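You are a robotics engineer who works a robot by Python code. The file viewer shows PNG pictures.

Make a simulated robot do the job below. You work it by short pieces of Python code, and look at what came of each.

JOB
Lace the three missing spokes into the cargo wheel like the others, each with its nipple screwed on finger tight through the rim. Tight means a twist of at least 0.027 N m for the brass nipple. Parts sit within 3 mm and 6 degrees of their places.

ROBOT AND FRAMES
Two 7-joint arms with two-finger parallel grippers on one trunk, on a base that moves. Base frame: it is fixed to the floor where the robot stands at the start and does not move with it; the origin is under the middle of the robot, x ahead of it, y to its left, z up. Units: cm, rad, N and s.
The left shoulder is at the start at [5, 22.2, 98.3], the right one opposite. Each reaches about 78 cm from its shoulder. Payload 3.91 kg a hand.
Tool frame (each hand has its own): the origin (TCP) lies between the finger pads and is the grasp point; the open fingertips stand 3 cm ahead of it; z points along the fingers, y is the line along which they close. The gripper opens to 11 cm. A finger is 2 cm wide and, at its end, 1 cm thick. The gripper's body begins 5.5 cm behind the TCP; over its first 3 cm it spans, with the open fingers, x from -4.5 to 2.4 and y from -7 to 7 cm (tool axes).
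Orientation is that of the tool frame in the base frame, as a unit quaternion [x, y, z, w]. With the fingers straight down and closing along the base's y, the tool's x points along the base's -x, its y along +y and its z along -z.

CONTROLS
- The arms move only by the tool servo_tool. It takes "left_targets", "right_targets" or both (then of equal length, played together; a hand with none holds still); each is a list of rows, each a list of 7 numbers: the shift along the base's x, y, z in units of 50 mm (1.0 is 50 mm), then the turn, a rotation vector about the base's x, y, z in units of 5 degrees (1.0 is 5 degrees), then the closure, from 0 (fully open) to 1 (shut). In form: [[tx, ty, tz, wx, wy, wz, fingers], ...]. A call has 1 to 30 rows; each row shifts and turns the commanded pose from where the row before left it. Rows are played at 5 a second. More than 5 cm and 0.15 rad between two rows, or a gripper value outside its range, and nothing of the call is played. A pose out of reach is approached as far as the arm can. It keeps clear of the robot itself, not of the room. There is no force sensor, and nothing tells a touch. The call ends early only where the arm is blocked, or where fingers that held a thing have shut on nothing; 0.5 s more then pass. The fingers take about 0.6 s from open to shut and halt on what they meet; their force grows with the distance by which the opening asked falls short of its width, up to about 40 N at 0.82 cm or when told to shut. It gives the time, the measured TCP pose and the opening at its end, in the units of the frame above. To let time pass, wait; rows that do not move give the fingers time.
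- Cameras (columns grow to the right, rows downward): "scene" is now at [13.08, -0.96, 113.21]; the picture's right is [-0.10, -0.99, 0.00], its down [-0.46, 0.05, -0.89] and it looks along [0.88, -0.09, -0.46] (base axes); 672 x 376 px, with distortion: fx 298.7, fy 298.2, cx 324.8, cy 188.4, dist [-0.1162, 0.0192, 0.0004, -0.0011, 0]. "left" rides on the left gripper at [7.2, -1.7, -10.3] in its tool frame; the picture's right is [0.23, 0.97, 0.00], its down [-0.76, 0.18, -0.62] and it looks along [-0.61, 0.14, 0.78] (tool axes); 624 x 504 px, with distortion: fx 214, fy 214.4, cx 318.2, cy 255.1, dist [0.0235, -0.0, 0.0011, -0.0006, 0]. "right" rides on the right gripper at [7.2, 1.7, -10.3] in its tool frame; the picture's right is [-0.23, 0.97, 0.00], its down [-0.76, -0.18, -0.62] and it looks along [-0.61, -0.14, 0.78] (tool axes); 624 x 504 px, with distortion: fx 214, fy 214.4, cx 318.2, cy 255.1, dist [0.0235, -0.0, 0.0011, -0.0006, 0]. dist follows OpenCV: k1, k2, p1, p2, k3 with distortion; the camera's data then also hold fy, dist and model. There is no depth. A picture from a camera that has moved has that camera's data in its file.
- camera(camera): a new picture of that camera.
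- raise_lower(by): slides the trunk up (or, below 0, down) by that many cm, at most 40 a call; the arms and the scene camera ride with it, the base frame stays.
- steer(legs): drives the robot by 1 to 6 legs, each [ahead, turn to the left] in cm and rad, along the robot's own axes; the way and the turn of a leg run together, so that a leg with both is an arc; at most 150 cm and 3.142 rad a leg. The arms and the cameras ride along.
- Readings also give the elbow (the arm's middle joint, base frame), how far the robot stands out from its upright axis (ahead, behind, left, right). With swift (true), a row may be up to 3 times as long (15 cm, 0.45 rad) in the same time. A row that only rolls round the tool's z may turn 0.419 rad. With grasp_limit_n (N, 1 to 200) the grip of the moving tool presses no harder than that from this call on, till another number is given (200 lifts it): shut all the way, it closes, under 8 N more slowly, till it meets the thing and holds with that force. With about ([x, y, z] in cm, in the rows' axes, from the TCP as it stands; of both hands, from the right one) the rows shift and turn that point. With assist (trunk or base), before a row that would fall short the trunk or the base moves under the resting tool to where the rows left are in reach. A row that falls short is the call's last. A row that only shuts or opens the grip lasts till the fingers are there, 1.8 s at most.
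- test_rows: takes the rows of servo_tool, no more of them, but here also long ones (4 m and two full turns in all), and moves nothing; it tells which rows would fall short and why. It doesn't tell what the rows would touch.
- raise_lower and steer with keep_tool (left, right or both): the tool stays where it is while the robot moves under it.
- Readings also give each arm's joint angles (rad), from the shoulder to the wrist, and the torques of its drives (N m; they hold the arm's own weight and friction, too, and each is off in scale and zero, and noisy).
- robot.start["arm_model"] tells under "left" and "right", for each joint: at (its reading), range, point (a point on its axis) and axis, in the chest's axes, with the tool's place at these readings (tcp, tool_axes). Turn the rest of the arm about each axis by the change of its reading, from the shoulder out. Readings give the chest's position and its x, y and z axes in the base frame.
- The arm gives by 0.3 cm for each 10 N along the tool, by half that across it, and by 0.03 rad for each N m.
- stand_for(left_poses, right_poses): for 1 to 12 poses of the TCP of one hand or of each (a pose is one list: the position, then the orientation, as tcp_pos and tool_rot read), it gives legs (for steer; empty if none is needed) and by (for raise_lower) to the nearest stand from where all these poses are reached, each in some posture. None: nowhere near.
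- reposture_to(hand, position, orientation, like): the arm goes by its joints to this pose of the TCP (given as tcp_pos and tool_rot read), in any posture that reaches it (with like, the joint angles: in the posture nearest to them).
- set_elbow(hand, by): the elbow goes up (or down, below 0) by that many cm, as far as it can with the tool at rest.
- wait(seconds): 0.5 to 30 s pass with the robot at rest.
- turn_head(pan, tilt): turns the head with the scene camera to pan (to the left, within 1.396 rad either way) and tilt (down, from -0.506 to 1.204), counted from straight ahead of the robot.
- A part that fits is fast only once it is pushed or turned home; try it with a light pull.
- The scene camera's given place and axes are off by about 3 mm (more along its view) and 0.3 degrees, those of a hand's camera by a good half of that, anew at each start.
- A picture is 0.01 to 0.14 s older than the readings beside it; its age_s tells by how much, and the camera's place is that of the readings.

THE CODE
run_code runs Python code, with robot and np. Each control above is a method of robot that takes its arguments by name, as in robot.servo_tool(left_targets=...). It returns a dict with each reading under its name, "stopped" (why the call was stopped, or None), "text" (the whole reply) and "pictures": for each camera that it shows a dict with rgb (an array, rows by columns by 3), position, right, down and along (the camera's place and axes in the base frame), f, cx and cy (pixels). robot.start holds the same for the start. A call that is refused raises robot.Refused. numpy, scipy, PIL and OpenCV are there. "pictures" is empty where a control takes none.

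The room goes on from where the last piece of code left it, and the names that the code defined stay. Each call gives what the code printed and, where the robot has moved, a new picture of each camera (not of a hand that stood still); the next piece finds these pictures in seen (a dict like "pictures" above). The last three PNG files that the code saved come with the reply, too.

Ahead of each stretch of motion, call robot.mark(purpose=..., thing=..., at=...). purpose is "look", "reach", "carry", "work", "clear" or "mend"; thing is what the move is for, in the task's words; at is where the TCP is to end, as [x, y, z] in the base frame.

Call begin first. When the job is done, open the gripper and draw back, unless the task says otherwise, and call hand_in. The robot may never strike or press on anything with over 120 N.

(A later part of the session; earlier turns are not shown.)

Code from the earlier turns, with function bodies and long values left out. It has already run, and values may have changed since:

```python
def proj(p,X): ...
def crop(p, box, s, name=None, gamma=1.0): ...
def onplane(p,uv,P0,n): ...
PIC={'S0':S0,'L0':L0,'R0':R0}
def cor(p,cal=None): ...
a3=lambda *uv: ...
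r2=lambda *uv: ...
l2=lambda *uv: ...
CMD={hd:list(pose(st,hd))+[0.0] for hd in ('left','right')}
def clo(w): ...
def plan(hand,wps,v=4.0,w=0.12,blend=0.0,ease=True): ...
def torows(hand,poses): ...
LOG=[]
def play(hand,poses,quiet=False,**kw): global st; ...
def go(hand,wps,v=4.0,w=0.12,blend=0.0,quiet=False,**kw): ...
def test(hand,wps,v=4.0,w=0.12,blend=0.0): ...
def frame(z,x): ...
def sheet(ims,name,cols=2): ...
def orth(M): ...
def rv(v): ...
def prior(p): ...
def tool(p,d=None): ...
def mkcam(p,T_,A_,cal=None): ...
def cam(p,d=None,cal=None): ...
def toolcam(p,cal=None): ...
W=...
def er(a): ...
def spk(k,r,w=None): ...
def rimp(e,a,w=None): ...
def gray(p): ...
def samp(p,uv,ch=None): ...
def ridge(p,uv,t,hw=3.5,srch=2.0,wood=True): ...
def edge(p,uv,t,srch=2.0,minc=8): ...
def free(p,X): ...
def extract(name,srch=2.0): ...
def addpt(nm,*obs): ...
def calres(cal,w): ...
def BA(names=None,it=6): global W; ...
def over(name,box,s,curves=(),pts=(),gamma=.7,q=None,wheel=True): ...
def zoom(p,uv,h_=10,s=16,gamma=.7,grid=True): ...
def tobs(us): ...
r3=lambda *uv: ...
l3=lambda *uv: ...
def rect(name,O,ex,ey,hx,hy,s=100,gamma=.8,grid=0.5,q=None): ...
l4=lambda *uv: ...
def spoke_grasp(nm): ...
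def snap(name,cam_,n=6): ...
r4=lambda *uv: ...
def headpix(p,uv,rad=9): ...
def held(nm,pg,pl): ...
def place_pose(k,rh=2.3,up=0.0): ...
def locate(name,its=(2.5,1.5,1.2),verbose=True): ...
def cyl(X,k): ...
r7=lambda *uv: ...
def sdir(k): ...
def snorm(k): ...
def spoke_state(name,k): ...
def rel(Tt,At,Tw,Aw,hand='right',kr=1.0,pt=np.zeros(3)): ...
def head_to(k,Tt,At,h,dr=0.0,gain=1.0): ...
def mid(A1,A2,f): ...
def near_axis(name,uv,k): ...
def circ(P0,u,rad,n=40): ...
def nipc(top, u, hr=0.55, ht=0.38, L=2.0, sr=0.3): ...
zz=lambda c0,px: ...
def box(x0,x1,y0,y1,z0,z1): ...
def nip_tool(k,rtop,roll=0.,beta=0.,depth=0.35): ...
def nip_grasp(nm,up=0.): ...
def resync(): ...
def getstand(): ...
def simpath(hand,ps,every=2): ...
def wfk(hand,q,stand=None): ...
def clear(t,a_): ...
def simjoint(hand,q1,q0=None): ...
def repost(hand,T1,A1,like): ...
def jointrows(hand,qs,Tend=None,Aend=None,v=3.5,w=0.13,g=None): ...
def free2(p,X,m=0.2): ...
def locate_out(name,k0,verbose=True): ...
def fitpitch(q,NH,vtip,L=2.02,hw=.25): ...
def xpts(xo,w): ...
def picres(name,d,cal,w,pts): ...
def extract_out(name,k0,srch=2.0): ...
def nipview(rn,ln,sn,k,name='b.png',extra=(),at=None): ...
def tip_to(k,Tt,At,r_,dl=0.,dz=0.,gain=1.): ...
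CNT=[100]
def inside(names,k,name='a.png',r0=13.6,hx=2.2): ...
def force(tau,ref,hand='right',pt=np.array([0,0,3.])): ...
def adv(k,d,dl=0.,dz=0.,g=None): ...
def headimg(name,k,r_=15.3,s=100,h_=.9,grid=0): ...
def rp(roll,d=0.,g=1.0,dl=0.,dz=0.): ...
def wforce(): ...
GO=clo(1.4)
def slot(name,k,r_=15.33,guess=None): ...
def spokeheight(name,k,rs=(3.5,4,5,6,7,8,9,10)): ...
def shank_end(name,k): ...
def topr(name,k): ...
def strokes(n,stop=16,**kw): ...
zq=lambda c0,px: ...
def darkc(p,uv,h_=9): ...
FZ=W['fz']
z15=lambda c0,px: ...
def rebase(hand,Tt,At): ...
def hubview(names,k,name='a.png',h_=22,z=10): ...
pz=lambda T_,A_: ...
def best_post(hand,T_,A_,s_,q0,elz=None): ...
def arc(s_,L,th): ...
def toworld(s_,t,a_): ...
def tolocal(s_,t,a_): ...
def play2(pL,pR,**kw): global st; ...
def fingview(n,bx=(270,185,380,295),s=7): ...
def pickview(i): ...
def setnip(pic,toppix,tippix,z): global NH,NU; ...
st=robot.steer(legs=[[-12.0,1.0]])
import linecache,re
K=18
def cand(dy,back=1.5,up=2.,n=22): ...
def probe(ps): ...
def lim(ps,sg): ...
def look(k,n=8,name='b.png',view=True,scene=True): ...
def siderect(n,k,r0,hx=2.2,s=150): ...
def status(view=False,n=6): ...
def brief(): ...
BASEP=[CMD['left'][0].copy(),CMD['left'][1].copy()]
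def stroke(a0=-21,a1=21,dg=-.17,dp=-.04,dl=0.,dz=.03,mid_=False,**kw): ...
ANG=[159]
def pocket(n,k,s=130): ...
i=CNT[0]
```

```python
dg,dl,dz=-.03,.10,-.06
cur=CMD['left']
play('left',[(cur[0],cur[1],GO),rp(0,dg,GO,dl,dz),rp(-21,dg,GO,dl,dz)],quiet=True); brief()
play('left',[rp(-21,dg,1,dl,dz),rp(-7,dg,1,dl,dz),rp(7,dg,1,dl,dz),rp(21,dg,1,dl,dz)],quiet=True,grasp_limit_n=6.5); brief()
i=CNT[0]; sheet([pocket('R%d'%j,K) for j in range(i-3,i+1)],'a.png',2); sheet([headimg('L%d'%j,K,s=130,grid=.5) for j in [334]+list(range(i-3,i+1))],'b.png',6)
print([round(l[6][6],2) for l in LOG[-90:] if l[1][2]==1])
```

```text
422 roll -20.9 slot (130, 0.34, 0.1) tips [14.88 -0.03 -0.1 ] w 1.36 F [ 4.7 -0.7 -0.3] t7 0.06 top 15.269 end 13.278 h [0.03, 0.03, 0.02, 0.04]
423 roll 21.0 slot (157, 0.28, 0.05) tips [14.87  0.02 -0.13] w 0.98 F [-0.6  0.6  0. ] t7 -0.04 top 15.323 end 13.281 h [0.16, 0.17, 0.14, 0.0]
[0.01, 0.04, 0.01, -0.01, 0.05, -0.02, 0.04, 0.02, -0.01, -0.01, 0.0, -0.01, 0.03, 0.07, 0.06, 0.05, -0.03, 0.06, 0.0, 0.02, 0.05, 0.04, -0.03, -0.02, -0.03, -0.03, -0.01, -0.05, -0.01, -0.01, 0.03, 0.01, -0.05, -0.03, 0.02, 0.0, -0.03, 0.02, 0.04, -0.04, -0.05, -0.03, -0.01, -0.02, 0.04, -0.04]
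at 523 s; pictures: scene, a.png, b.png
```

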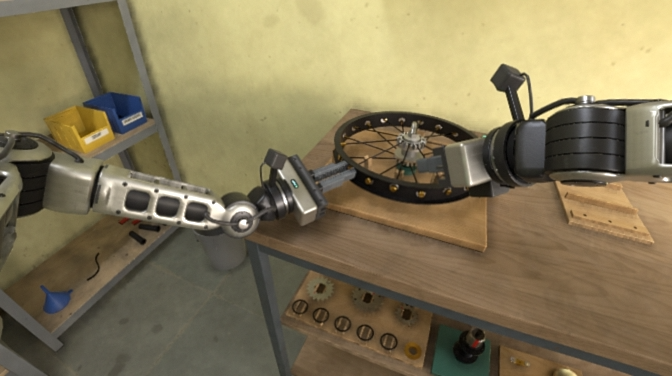

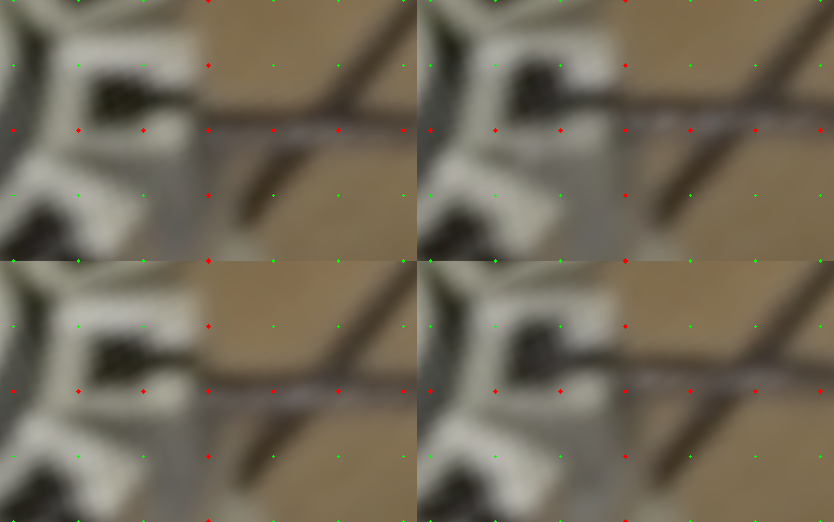

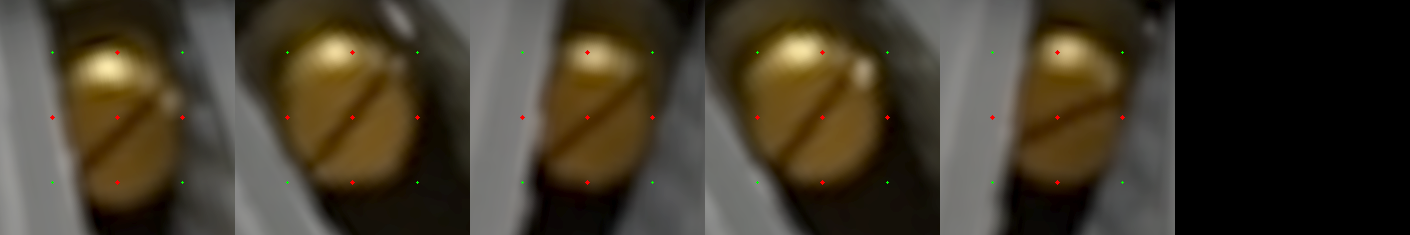

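```python
dg=-.06
cur=CMD['left']
play('left',[(cur[0],cur[1],GO),rp(0,dg,GO,dl,dz),rp(-21,dg,GO,dl,dz)],quiet=True); brief()
i=CNT[0]; sheet([pocket('R%d'%j,K) for j in range(i-3,i+1)],'a.png',2); sheet([headimg('L%d'%j,K,s=130,grid=.5) for j in [334]+list(range(i-4,i+1))],'b.png',6)
for k in range(14,23):
    print(k%20,slot('L%d'%i,k%20),slot('L328',k%20))
```

```text
424 roll -21.1 slot (135, 0.35, 0.1) tips [14.88 -0.02 -0.11] w 1.39 F [ 3.5  0.2 -0.6] t7 -0.05 top 15.282 end 13.325 h [0.01, 0.02, 0.01, 0.03]
14 (146, 0.06, -0.12) (167, 0.03, -0.12)
15 (2, 0.06, -0.1) (158, 0.03, 0.13)
16 (1, 0.26, -0.1) (174, 0.19, 0.08)
17 (0, 0.23, -0.07) (1, 0.24, -0.07)
18 (135, 0.35, 0.1) (159, 0.44, -0.07)
19 (179, 0.15, 0.05) (175, 0.17, 0.05)
0 (158, 0.05, 0.03) (167, 0.03, 0.05)
1 (9, 0.02, -0.12) (9, 0.11, -0.07)
2 (175, 0.0, -0.12) (38, 0.05, 0.13)
at 524 s; pictures: scene, left, a.png, b.png
```

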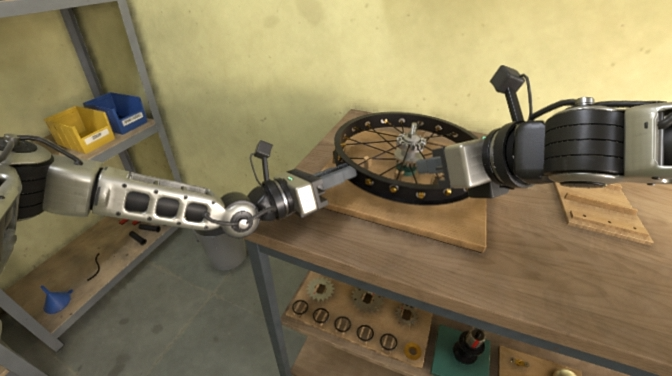

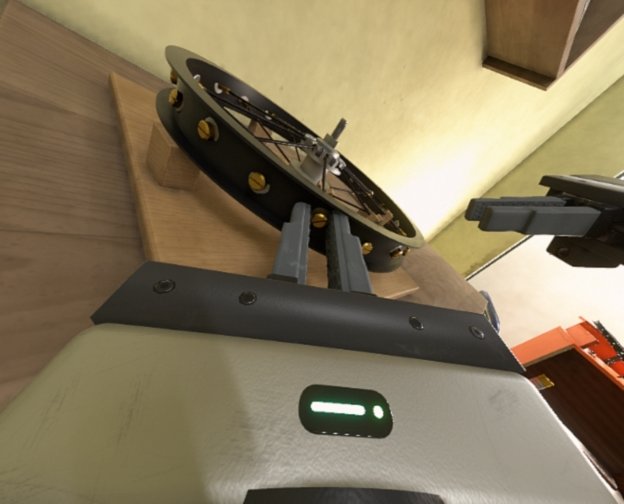

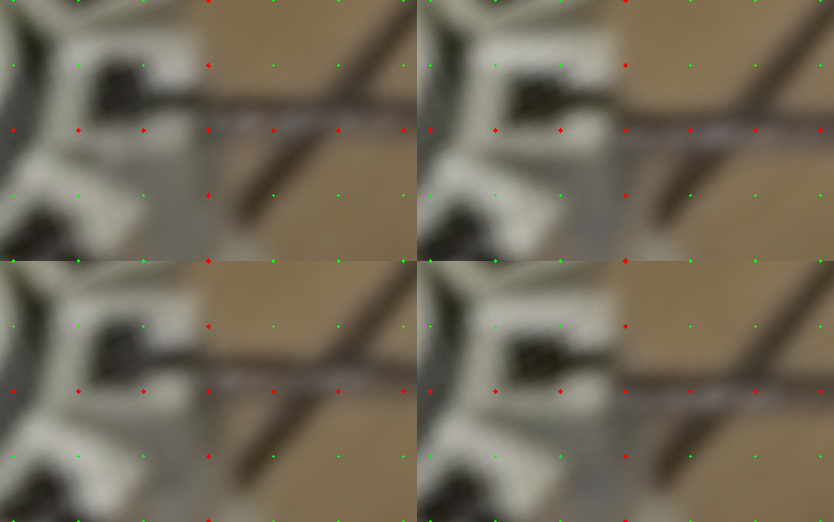

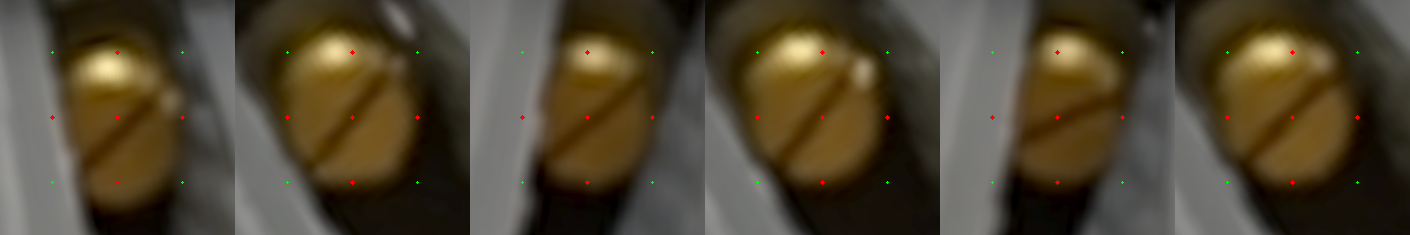

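```python
play('left',[rp(-21,dg,1,dl,dz),rp(-5,dg,1,dl,dz),rp(11,dg,1,dl,dz)],quiet=True,grasp_limit_n=10); brief()
cur=CMD['left']
play('left',[(cur[0],cur[1],GO),rp(0,dg,GO,dl,dz)],quiet=True); brief()
i=CNT[0]; sheet([pocket('R%d'%j,K) for j in range(i-3,i+1)],'a.png',2); sheet([headimg('L%d'%j,K,s=130,grid=.5) for j in [334]+list(range(i-4,i+1))],'b.png',6)
```

```text
425 roll 10.9 slot (152, 0.28, 0.05) tips [14.87 -0.01 -0.1 ] w 0.98 F [-1.3  0.7  0.1] t7 0.02 top 15.38 end 13.304 h [0.13, 0.14, 0.11, 0.04]
426 roll 0.0 slot (133, 0.34, 0.05) tips [14.89 -0.06 -0.16] w 1.37 F [-0.3  0.7  0.4] t7 0.02 top 15.376 end 13.328 h [0.06, 0.05, 0.05, 0.03]
at 527 s; pictures: scene, left, a.png, b.png
```

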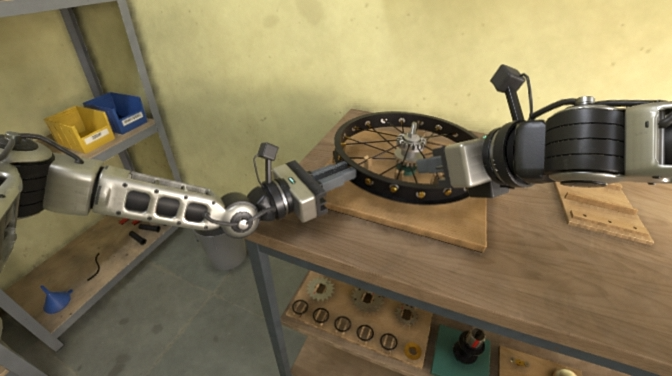

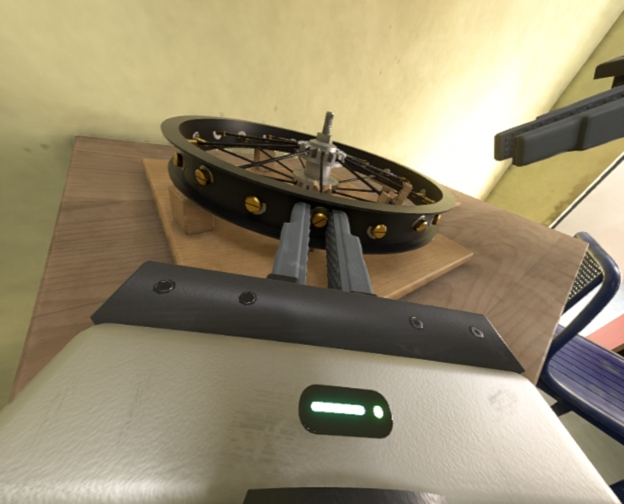

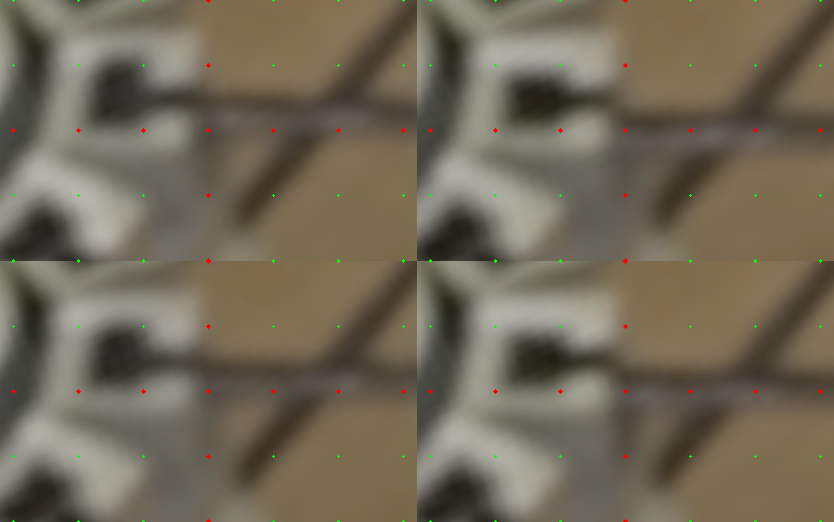

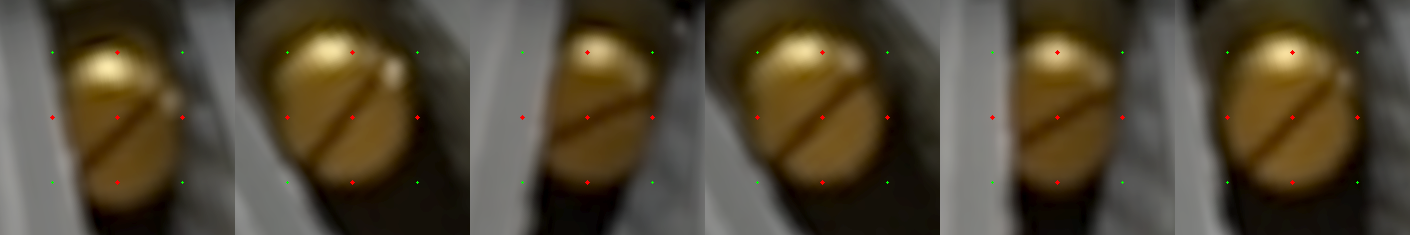

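```python
idx=[j for j,l in enumerate(LOG) if l[0]=='right' and 190<l[2]<222]
def forceq(q_,dtau,hand,stand):
    q_=np.array(q_); f=lambda q:(lambda t,a_,p:t+a_@[0,0,3.])(*wfk(hand,q,stand))
    J=np.array([(f(q_+1e-4*np.eye(7)[i])-f(q_))/1e-4/100 for i in range(7)]); sg=np.array([.3,.3,.3,.35,.08,.08,.05])
    return np.linalg.lstsq(J/sg[:,None],np.array(dtau)/sg,rcond=None)[0]
ref=np.mean([LOG[j][6] for j in idx[:8] if LOG[j][1][2]==1],0)
for j in idx:
    l=LOG[j]; print(j,l[2],'cmd r',cyl(l[1][0]+3*l[1][1][:,2],2).round(2),'meas r',cyl(l[3]+3*l[4][:,2],2).round(2),'g',round(l[1][2],2),'q7',l[5][6],'tau',l[6],'F_out',(forceq(l[5],np.array(l[6])-ref,'right',(7.7,0,.107,110.38))@sdir(2)).round(1))
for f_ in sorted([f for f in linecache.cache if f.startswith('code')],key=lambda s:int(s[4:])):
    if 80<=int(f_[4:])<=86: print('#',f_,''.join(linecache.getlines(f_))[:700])
```

```text
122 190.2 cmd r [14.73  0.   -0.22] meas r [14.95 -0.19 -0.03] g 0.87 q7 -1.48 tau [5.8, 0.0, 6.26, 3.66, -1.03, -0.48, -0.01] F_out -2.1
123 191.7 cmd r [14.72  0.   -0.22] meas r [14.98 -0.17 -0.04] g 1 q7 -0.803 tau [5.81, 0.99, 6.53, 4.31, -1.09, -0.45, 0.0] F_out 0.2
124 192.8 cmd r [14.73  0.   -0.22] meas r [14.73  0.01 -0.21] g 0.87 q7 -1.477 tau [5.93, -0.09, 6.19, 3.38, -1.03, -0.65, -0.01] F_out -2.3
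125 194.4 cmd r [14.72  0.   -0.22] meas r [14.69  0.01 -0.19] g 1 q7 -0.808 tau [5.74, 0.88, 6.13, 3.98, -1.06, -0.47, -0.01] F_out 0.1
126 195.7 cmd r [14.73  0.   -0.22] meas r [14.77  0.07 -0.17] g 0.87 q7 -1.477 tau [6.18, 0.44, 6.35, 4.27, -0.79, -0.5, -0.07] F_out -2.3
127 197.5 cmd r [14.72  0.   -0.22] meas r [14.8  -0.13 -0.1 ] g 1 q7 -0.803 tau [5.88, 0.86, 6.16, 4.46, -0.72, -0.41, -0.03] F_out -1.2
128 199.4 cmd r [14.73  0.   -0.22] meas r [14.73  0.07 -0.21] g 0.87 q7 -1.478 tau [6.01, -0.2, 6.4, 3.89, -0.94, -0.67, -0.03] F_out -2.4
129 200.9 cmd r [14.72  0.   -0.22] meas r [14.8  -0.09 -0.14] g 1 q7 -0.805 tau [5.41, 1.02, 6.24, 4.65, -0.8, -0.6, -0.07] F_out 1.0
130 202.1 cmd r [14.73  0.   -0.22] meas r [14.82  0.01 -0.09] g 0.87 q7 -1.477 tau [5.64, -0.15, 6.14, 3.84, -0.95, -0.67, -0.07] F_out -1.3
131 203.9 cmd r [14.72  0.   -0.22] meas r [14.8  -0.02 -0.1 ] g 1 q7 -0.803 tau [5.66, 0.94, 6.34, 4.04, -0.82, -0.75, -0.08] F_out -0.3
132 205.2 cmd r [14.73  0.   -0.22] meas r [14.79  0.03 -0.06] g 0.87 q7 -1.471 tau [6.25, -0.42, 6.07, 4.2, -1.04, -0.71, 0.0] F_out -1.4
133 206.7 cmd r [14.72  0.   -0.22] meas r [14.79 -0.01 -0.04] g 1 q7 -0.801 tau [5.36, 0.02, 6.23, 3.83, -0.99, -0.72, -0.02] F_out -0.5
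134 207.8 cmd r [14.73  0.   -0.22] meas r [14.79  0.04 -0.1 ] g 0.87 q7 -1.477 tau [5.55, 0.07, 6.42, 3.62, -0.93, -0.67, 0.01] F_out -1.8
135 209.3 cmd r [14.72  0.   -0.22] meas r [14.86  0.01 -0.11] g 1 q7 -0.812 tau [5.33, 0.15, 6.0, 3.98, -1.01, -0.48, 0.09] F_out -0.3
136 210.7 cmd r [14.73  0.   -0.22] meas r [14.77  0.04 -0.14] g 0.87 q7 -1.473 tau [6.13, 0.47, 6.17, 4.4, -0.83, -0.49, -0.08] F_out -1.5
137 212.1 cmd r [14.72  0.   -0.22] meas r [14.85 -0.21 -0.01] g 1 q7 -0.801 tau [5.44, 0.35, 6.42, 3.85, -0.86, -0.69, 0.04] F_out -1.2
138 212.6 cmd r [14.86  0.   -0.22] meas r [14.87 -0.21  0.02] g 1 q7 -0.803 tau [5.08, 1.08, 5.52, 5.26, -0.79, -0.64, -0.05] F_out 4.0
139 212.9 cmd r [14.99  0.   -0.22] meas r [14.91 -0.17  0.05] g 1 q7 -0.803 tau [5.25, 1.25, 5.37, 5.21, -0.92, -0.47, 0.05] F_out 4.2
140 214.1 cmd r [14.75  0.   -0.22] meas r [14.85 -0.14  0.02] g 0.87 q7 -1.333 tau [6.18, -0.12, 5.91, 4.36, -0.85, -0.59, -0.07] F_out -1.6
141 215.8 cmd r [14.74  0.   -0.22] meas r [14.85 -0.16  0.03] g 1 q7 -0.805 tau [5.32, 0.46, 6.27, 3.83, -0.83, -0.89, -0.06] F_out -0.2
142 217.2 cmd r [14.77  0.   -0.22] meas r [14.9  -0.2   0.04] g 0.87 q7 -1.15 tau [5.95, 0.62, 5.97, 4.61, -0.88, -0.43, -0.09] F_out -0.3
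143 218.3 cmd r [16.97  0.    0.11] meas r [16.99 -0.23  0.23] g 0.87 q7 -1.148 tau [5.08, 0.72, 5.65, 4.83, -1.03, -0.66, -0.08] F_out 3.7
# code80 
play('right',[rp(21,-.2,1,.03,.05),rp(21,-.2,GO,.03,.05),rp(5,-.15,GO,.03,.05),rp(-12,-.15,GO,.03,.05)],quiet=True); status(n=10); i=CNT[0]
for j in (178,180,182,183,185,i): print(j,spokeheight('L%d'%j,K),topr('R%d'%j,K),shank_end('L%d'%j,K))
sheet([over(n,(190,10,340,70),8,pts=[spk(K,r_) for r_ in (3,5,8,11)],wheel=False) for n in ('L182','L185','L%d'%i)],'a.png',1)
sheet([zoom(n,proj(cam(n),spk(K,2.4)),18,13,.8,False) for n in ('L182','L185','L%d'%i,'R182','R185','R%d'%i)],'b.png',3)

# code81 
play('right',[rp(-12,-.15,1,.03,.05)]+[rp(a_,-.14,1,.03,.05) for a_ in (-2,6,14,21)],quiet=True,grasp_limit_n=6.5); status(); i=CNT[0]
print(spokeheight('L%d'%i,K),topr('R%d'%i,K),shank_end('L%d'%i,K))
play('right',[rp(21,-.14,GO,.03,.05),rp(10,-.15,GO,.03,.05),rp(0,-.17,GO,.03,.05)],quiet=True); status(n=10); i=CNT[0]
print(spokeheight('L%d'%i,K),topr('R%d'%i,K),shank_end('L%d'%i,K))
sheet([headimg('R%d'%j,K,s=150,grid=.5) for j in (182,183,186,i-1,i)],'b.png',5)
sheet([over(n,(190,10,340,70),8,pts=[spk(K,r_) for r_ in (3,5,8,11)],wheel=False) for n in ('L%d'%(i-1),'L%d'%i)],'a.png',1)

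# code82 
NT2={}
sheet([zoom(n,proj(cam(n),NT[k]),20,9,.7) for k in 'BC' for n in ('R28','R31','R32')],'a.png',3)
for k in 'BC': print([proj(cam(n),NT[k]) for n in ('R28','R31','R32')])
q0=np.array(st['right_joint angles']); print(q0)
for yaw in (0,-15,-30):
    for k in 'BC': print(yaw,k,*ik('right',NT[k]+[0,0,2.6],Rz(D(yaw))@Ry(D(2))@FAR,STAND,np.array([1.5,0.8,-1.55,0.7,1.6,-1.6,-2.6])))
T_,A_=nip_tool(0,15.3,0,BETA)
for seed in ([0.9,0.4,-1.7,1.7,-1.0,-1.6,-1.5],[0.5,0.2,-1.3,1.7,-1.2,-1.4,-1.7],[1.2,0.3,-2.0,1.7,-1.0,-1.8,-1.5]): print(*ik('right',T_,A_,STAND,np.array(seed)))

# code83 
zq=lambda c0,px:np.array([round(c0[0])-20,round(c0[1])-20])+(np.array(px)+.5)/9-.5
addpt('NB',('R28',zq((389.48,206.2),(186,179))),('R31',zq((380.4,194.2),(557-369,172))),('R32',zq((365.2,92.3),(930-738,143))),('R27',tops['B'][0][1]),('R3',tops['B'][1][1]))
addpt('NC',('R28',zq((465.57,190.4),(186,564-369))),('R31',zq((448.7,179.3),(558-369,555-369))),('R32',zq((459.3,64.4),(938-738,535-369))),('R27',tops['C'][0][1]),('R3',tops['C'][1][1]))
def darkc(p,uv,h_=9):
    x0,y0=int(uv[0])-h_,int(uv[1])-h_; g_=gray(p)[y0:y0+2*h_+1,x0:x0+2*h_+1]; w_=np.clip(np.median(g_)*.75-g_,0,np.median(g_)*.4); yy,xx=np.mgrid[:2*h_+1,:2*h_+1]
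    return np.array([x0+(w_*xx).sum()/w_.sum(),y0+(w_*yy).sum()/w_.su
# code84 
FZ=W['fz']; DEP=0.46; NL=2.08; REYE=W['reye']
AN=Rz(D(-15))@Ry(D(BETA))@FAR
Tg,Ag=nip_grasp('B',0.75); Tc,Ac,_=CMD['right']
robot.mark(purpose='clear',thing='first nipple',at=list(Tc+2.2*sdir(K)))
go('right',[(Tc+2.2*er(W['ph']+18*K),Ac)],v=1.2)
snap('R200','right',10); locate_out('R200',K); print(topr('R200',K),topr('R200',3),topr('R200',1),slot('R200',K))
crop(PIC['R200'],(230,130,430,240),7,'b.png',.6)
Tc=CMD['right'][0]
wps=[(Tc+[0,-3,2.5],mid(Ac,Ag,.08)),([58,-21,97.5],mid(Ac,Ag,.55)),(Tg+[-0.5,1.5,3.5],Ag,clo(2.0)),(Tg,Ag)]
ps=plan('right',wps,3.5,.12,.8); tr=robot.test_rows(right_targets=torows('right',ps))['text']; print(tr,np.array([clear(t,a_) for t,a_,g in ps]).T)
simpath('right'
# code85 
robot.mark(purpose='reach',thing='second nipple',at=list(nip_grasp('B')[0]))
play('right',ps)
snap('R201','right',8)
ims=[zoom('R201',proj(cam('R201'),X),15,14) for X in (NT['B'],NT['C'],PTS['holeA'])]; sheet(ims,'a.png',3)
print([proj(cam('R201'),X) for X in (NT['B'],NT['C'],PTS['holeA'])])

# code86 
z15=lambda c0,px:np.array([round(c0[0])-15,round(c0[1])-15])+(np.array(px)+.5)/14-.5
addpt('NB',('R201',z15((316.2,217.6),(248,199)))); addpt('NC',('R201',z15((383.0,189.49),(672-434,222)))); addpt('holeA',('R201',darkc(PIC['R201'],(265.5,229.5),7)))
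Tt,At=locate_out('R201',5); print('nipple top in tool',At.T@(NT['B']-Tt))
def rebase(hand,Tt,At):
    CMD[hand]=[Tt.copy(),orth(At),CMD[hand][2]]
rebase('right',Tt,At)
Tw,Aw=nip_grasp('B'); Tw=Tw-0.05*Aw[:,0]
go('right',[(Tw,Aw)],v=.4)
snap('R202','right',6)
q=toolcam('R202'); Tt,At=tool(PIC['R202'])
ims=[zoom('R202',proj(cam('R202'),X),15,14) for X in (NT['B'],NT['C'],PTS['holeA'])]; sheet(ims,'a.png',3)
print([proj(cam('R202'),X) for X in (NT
at 527 s; pictures: none, as the robot has not moved
```

```python
def rd(n=3):
    global st
    tt=[st['left_joint torques']]
    Tt,At=status(n=10); i=CNT[0]
    print(i,'cmd',round(float((CMD['left'][0]-BASEP[0])@sdir(K)),2),'tips',cyl(Tt+At[:,2]*FZ,K).round(3),'w',st['left_grip_width'],'F',wforce(),'top',topr('L%d'%i,K),'end',shank_end('R%d'%i,K),st['left_joint torques'],st['clock'])
play('left',[rp(0,-.06,1,dl,dz)],quiet=True,grasp_limit_n=6.5); rd()
play('left',[rp(0,-.25,1,dl,dz),rp(0,-.42,1,dl,dz)],quiet=True); rd()
i=CNT[0]; sheet([crop(PIC['L%d'%j],(296,196,344,244),10,None,.6) for j in (i-1,i)],'b.png',3)
```

```text
427 cmd 0.07 tips [14.878 -0.054 -0.168] w 0.97 F [-0.9  0.1  0.3] top 15.345 end 13.326 [9.61, 1.17, 5.75, 1.34, -0.07, -1.12, -0.01] 527.6
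428 cmd 0.43 tips [14.914 -0.022 -0.121] w 0.97 F [-7.9 -0.  -0.5] top 15.341 end 13.334 [8.78, 3.56, 4.39, 1.57, -0.03, -0.95, -0.03] 528.4
at 528 s; pictures: scene, left, b.png
```

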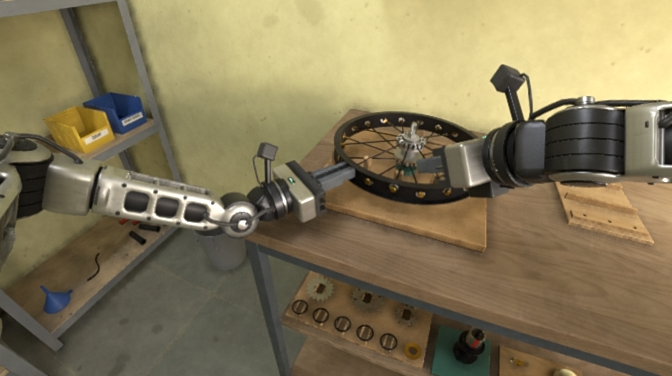

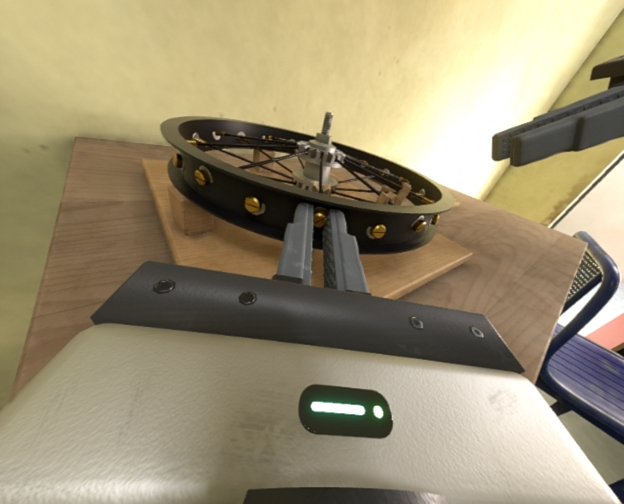

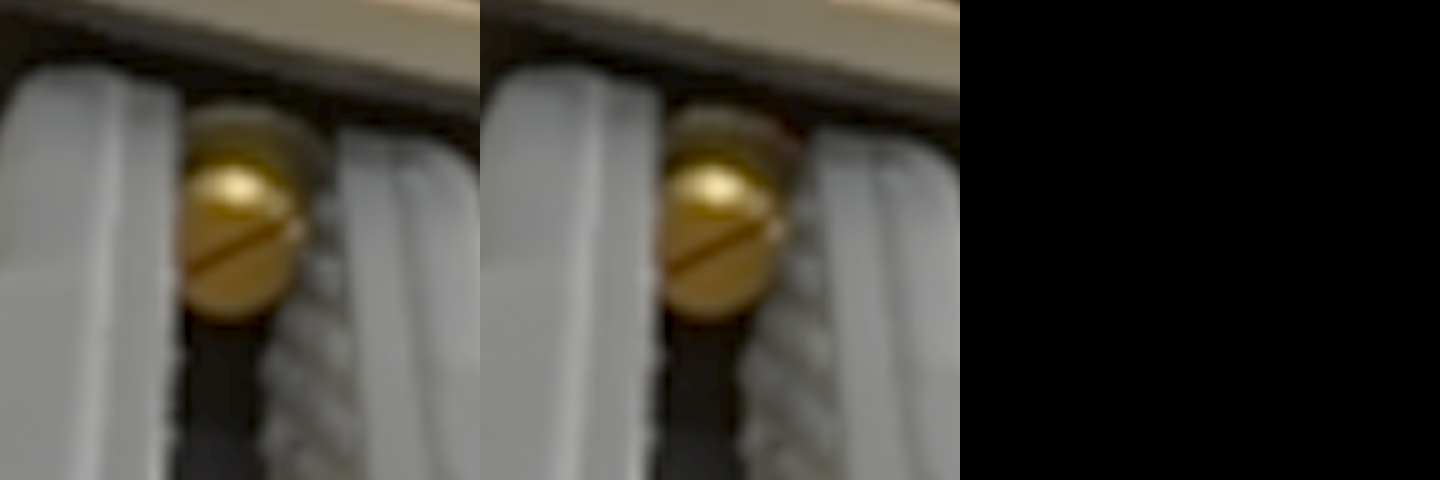

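```python
play('left',[rp(0,-.70,1,dl,dz)],quiet=True); rd()
robot.mark(purpose='clear',thing='third nipple',at=[float(x) for x in BASEP[0]+sdir(K)*6+[0,0,2]])
play('left',[rp(0,-.70,GO,dl,dz)],quiet=True); rd()
i=CNT[0]; sheet([crop(PIC['L%d'%j],(296,196,344,244),10,None,.6) for j in (i-2,i-1,i)],'b.png',3)
print(spokeheight('R%d'%i,K,(4.5,5,6,13)),slot('L%d'%i,K))
```

```text
429 cmd 0.71 tips [14.938  0.018 -0.081] w 0.97 F [-13.1   0.3   0.1] top 15.315 end 13.373 [8.36, 4.97, 3.89, 1.34, -0.2, -1.11, 0.05] 528.8
430 cmd 0.71 tips [15.553 -0.095 -0.103] w 1.38 F [0.2 0.3 0.2] top 15.413 end 13.313 [9.33, 0.54, 5.8, 0.97, -0.12, -1.14, 0.03] 529.5
[-0.0, -0.0, -0.02, -0.02] (141, 0.3, 0.03)
at 530 s; pictures: scene, left, b.png
```

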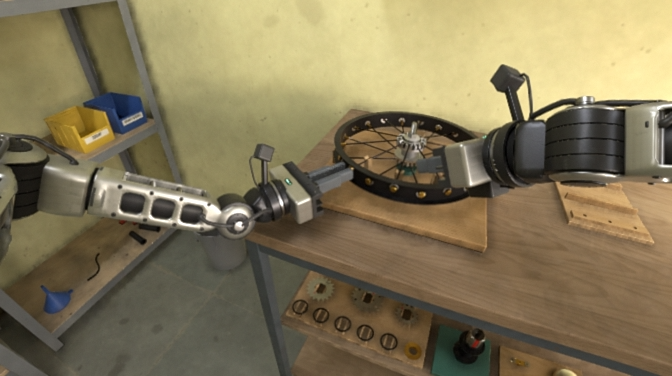

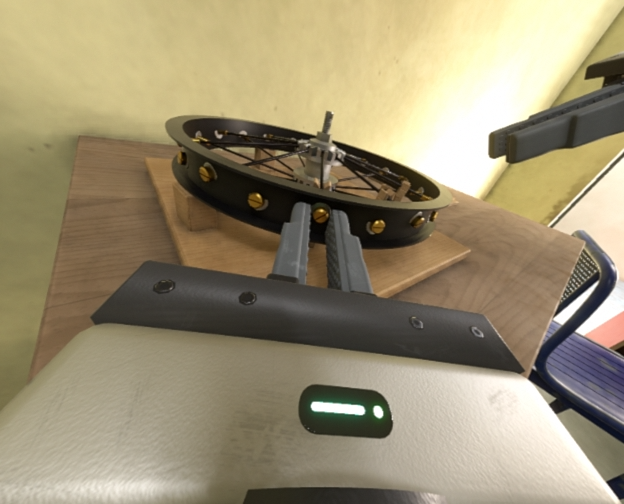

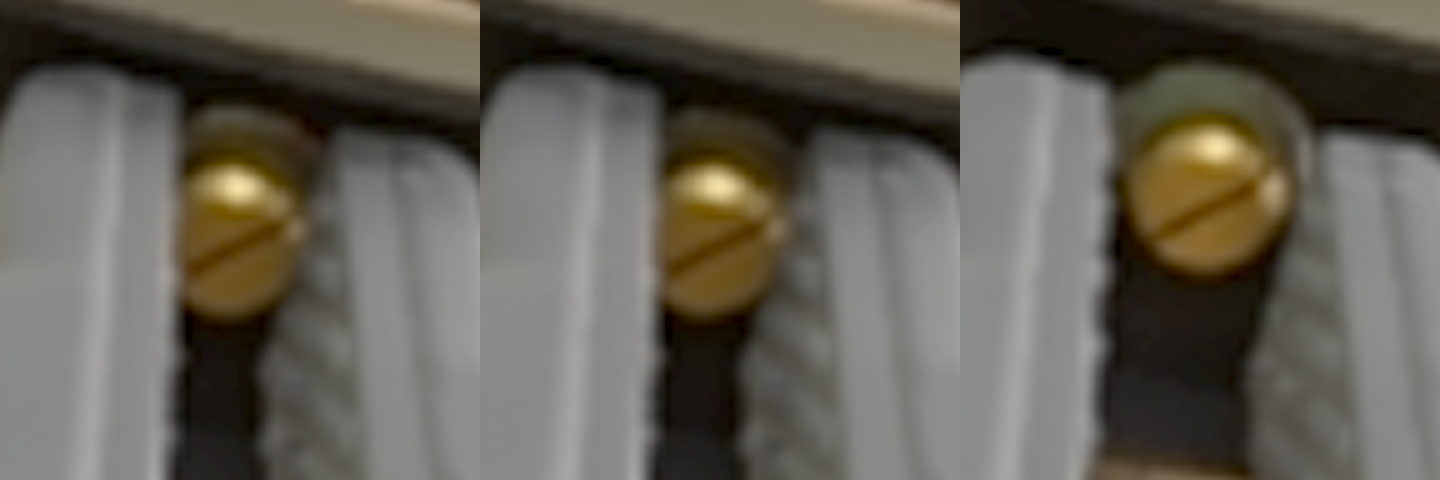

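```python
Tt,At=look(K,16,view=False); i=CNT[0]
def lat(n,k,rs=(4,5,6,7,8)):
    q=cam(n); out=[]
    for r_ in rs:
        u=proj(q,spk(k,r_)); z=ridge(PIC[n],u,proj(q,spk(k,r_+.2))-u,hw=3.5,srch=3,wood=False)
        out.append(round(float(cyl(onplane(q,z[0],spk(k,r_),snorm(k)),k)[1]),2) if z else None)
    return out
for j in (328,331,420,422,423,424,426,i): print(j,'lat',lat('L%d'%j,K),'h',spokeheight('R%d'%j,K,(4.5,5,6)),slot('L%d'%j,K))
ims=[]
for n in ('R327','R424','R%d'%i):
    u=proj(cam(n),np.array([W['cx'],W['cy'],95.])); ims.append(crop(PIC[n],(int(u[0])-38,int(u[1])-30,int(u[0])+38,int(u[1])+42),7,None,.7))
for n in ('L331','L424','L%d'%i):
    u=proj(cam(n),np.array([W['cx'],W['cy'],95.])); ims.append(crop(PIC[n],(int(u[0])-27,int(u[1])-20,int(u[0])+26,int(u[1])+30),10,None,.7))
sheet(ims,'a.png',3)
```

```text
328 lat [0.03, 0.02, None, None, None] h [0.03, 0.04, 0.01] (159, 0.44, -0.07)
331 lat [-0.01, None, None, None, None] h [0.03, 0.04, 0.01] (164, 0.16, 0.03)
420 lat [-0.06, None, None, None, None] h [0.05, 0.05, 0.04] (129, 0.37, 0.08)
422 lat [-0.04, None, None, None, None] h [0.03, 0.03, 0.02] (130, 0.34, 0.1)
423 lat [-0.04, -0.04, -0.03, -0.02, -0.01] h [0.16, 0.17, 0.14] (157, 0.28, 0.05)
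424 lat [-0.07, None, None, None, -0.01] h [0.01, 0.02, 0.01] (135, 0.35, 0.1)
426 lat [-0.04, None, None, None, None] h [0.06, 0.05, 0.05] (133, 0.34, 0.05)
431 lat [0.01, 0.0, None, None, None] h [-0.0, -0.0, -0.02] (135, 0.3, 0.03)
at 530 s; pictures: a.png
```

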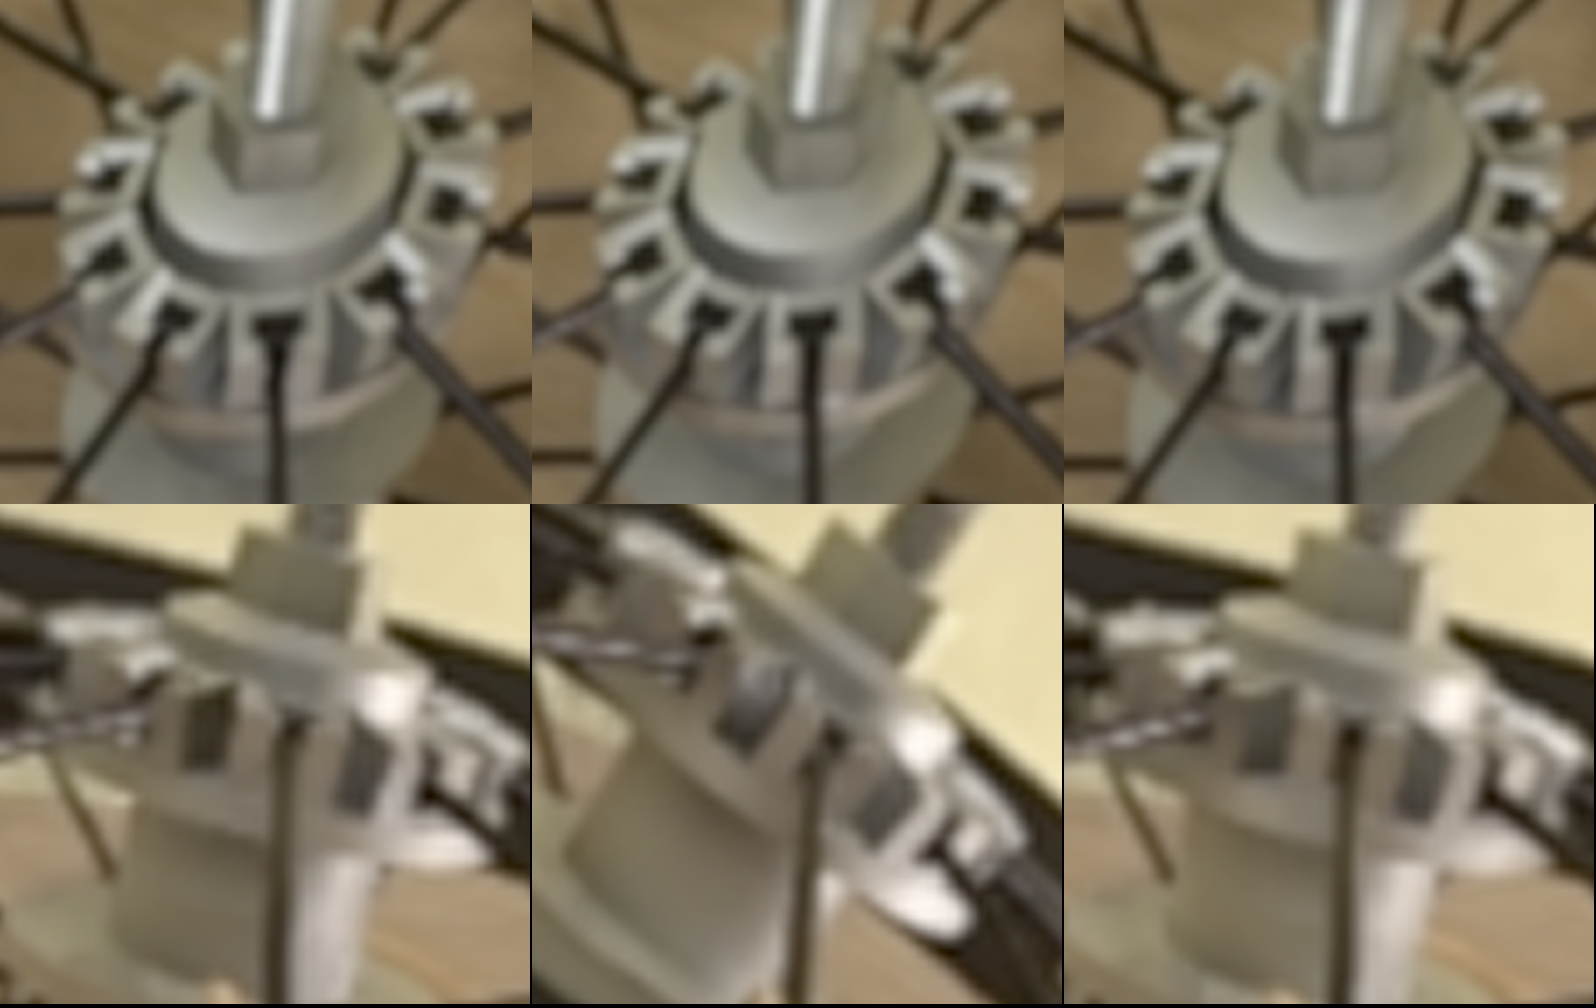

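```python
cur=CMD['left']; T1=cur[0]+sdir(K)*1.6
pL=[(cur[0]+sdir(K)*.6,cur[1],GO),(T1,cur[1],GO)]
TLe=T1+er(142)*5+[0,0,7]
CMD['left']=list(pL[-1]); pL+=plan('left',[(T1+er(142)*2+[0,0,1],None,.65),(TLe,None,0.)],v=3.,blend=1.); CMD['left']=cur
cr=CMD['right']; pR=plan('right',[(cr[0]+[-3.5,-5.5,4.5],None,0.)],v=1.5)
n=max(len(pL),len(pR)); tx=robot.test_rows(left_targets=torows('left',pL+[pL[-1]]*(n-len(pL))),right_targets=torows('right',pR+[pR[-1]]*(n-len(pR))))['text']; print(tx,len(pL),len(pR))
if 'every row' in tx:
    robot.mark(purpose='clear',thing='the laced cargo wheel',at=[float(x) for x in TLe])
    play2(pL,pR,grasp_limit_n=200)
for c_,n in (('scene','S440'),('right','R440'),('left','L440')): snap(n,c_,12); locate(n,(4,2.5,1.5,1.2))
ims=[]
for n,h_,s in (('R440',130,3),('L440',130,3)):
    u=proj(cam(n),np.array([W['cx']-4,W['cy'],94.])); x0=int(np.clip(u[0]-h_,0,624-2*h_)); y0=int(max(0,u[1]-90)); ims.append(crop(PIC[n],(x0,y0,x0+2*h_,y0+180),5,None,.7))
sheet(ims,'a.png',1)
for k in (16,18,0,2,4): print(k,spokeheight('R440',k,(4.5,5,6,7,12.5)),spokeheight('L440',k,(4.5,5,6,7,12.5)))
```

```text
every row is in reach 7 8
left [49.45 21.56 99.45] [1.504, 1.349, -1.936, 2.07, -1.524, -0.44, -0.257] [13.86, 50.52, 109.2] 11.0 err [ 0.045 -0.009  0.064] [-0.046 -0.02   0.405]
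right [ 47.84  -4.68 106.06] [2.314, 0.674, -2.199, 2.084, 1.232, -0.405, -2.162] [23.62, -39.85, 125.92] 10.99 err [0.23 0.13 0.09] [ 0.163 -0.269  0.177]
S440 59 114 d [-0.178  0.016 -0.053] [ 0.043 -0.007  0.016] rms 1.19
R440 97 96 d [-0.249 -0.032  0.034] [-0.022  0.029 -0.031] rms 0.85
L440 28 108 d [-0.109  0.027 -0.025] [-0.026  0.005 -0.005] rms 1.38
16 [0.01, 0.01, None, 0.05, None] [0.03, 0.03, None, None, None]
18 [-0.02, -0.01, -0.01, None, -0.04] [-0.22, None, None, None, None]
0 [0.05, None, None, -0.25, -0.0] [0.0, 0.01, 0.0, None, None]
2 [None, 4.04, 4.18, None, 4.81] [None, 0.01, -0.06, None, None]
4 [0.03, None, -0.01, -0.29, -0.0] [None, None, None, 0.46, None]
at 532 s; pictures: scene, right, left, a.png
```

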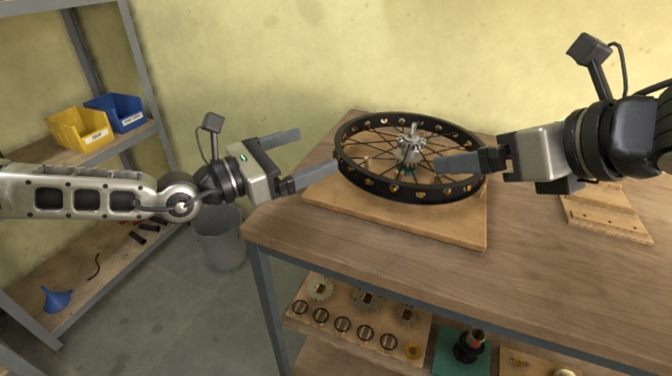

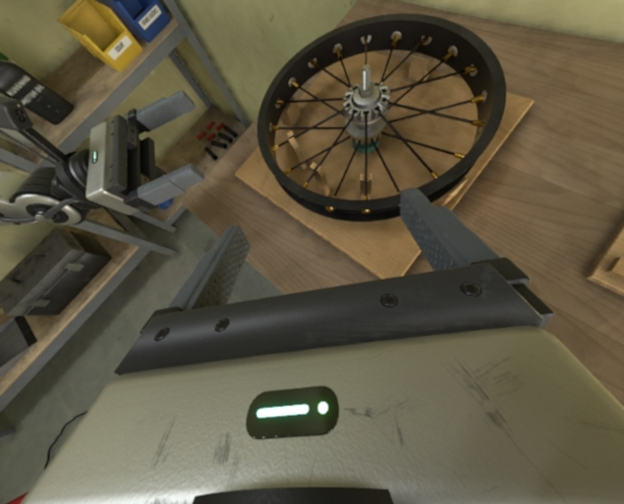

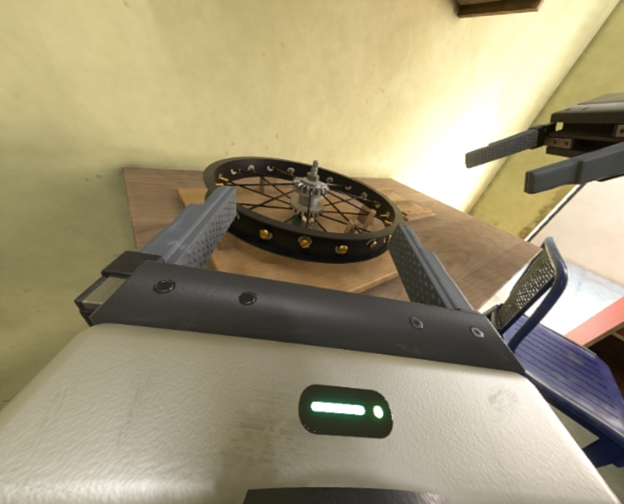

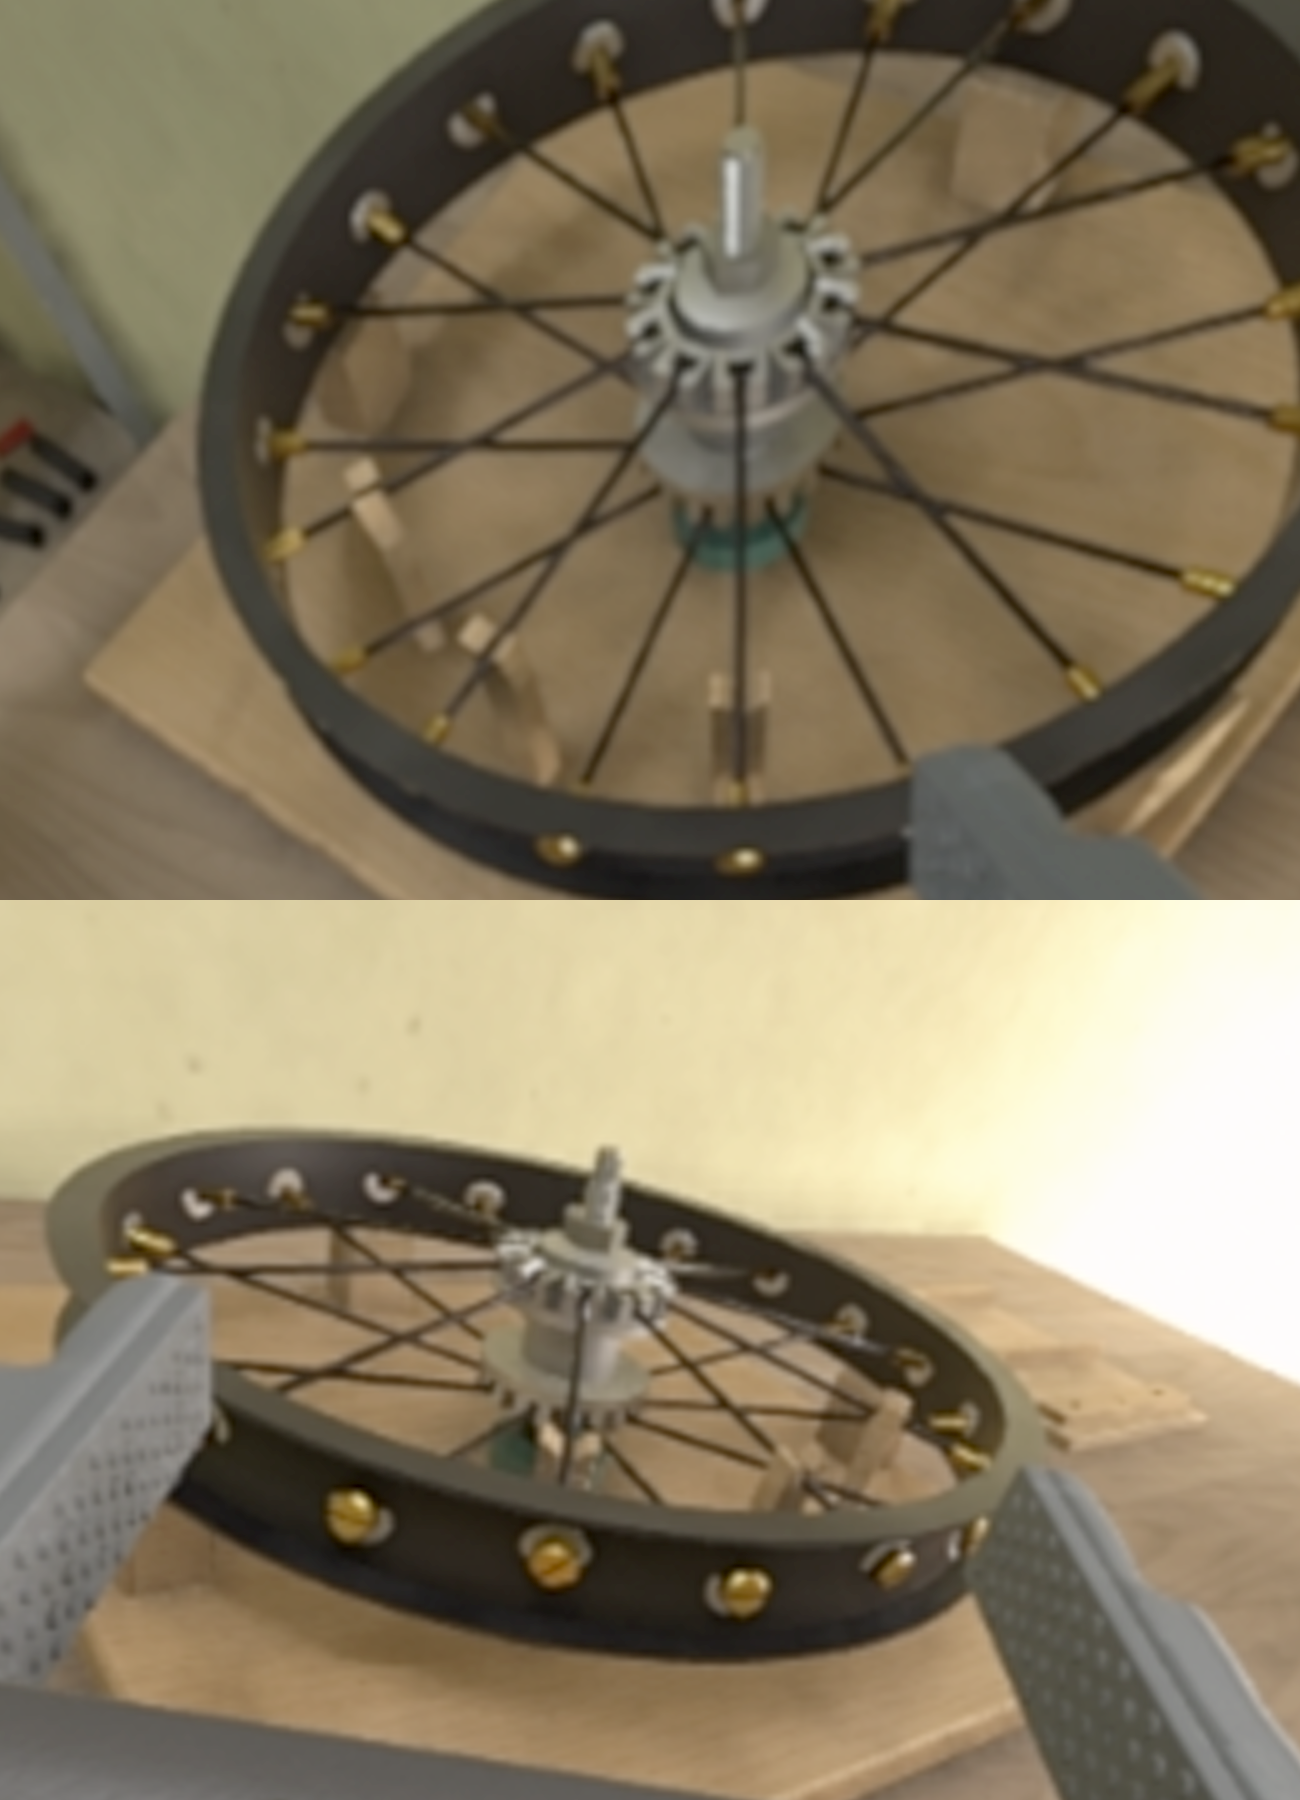

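Request:
hand_in()

```text
Handed in.
```

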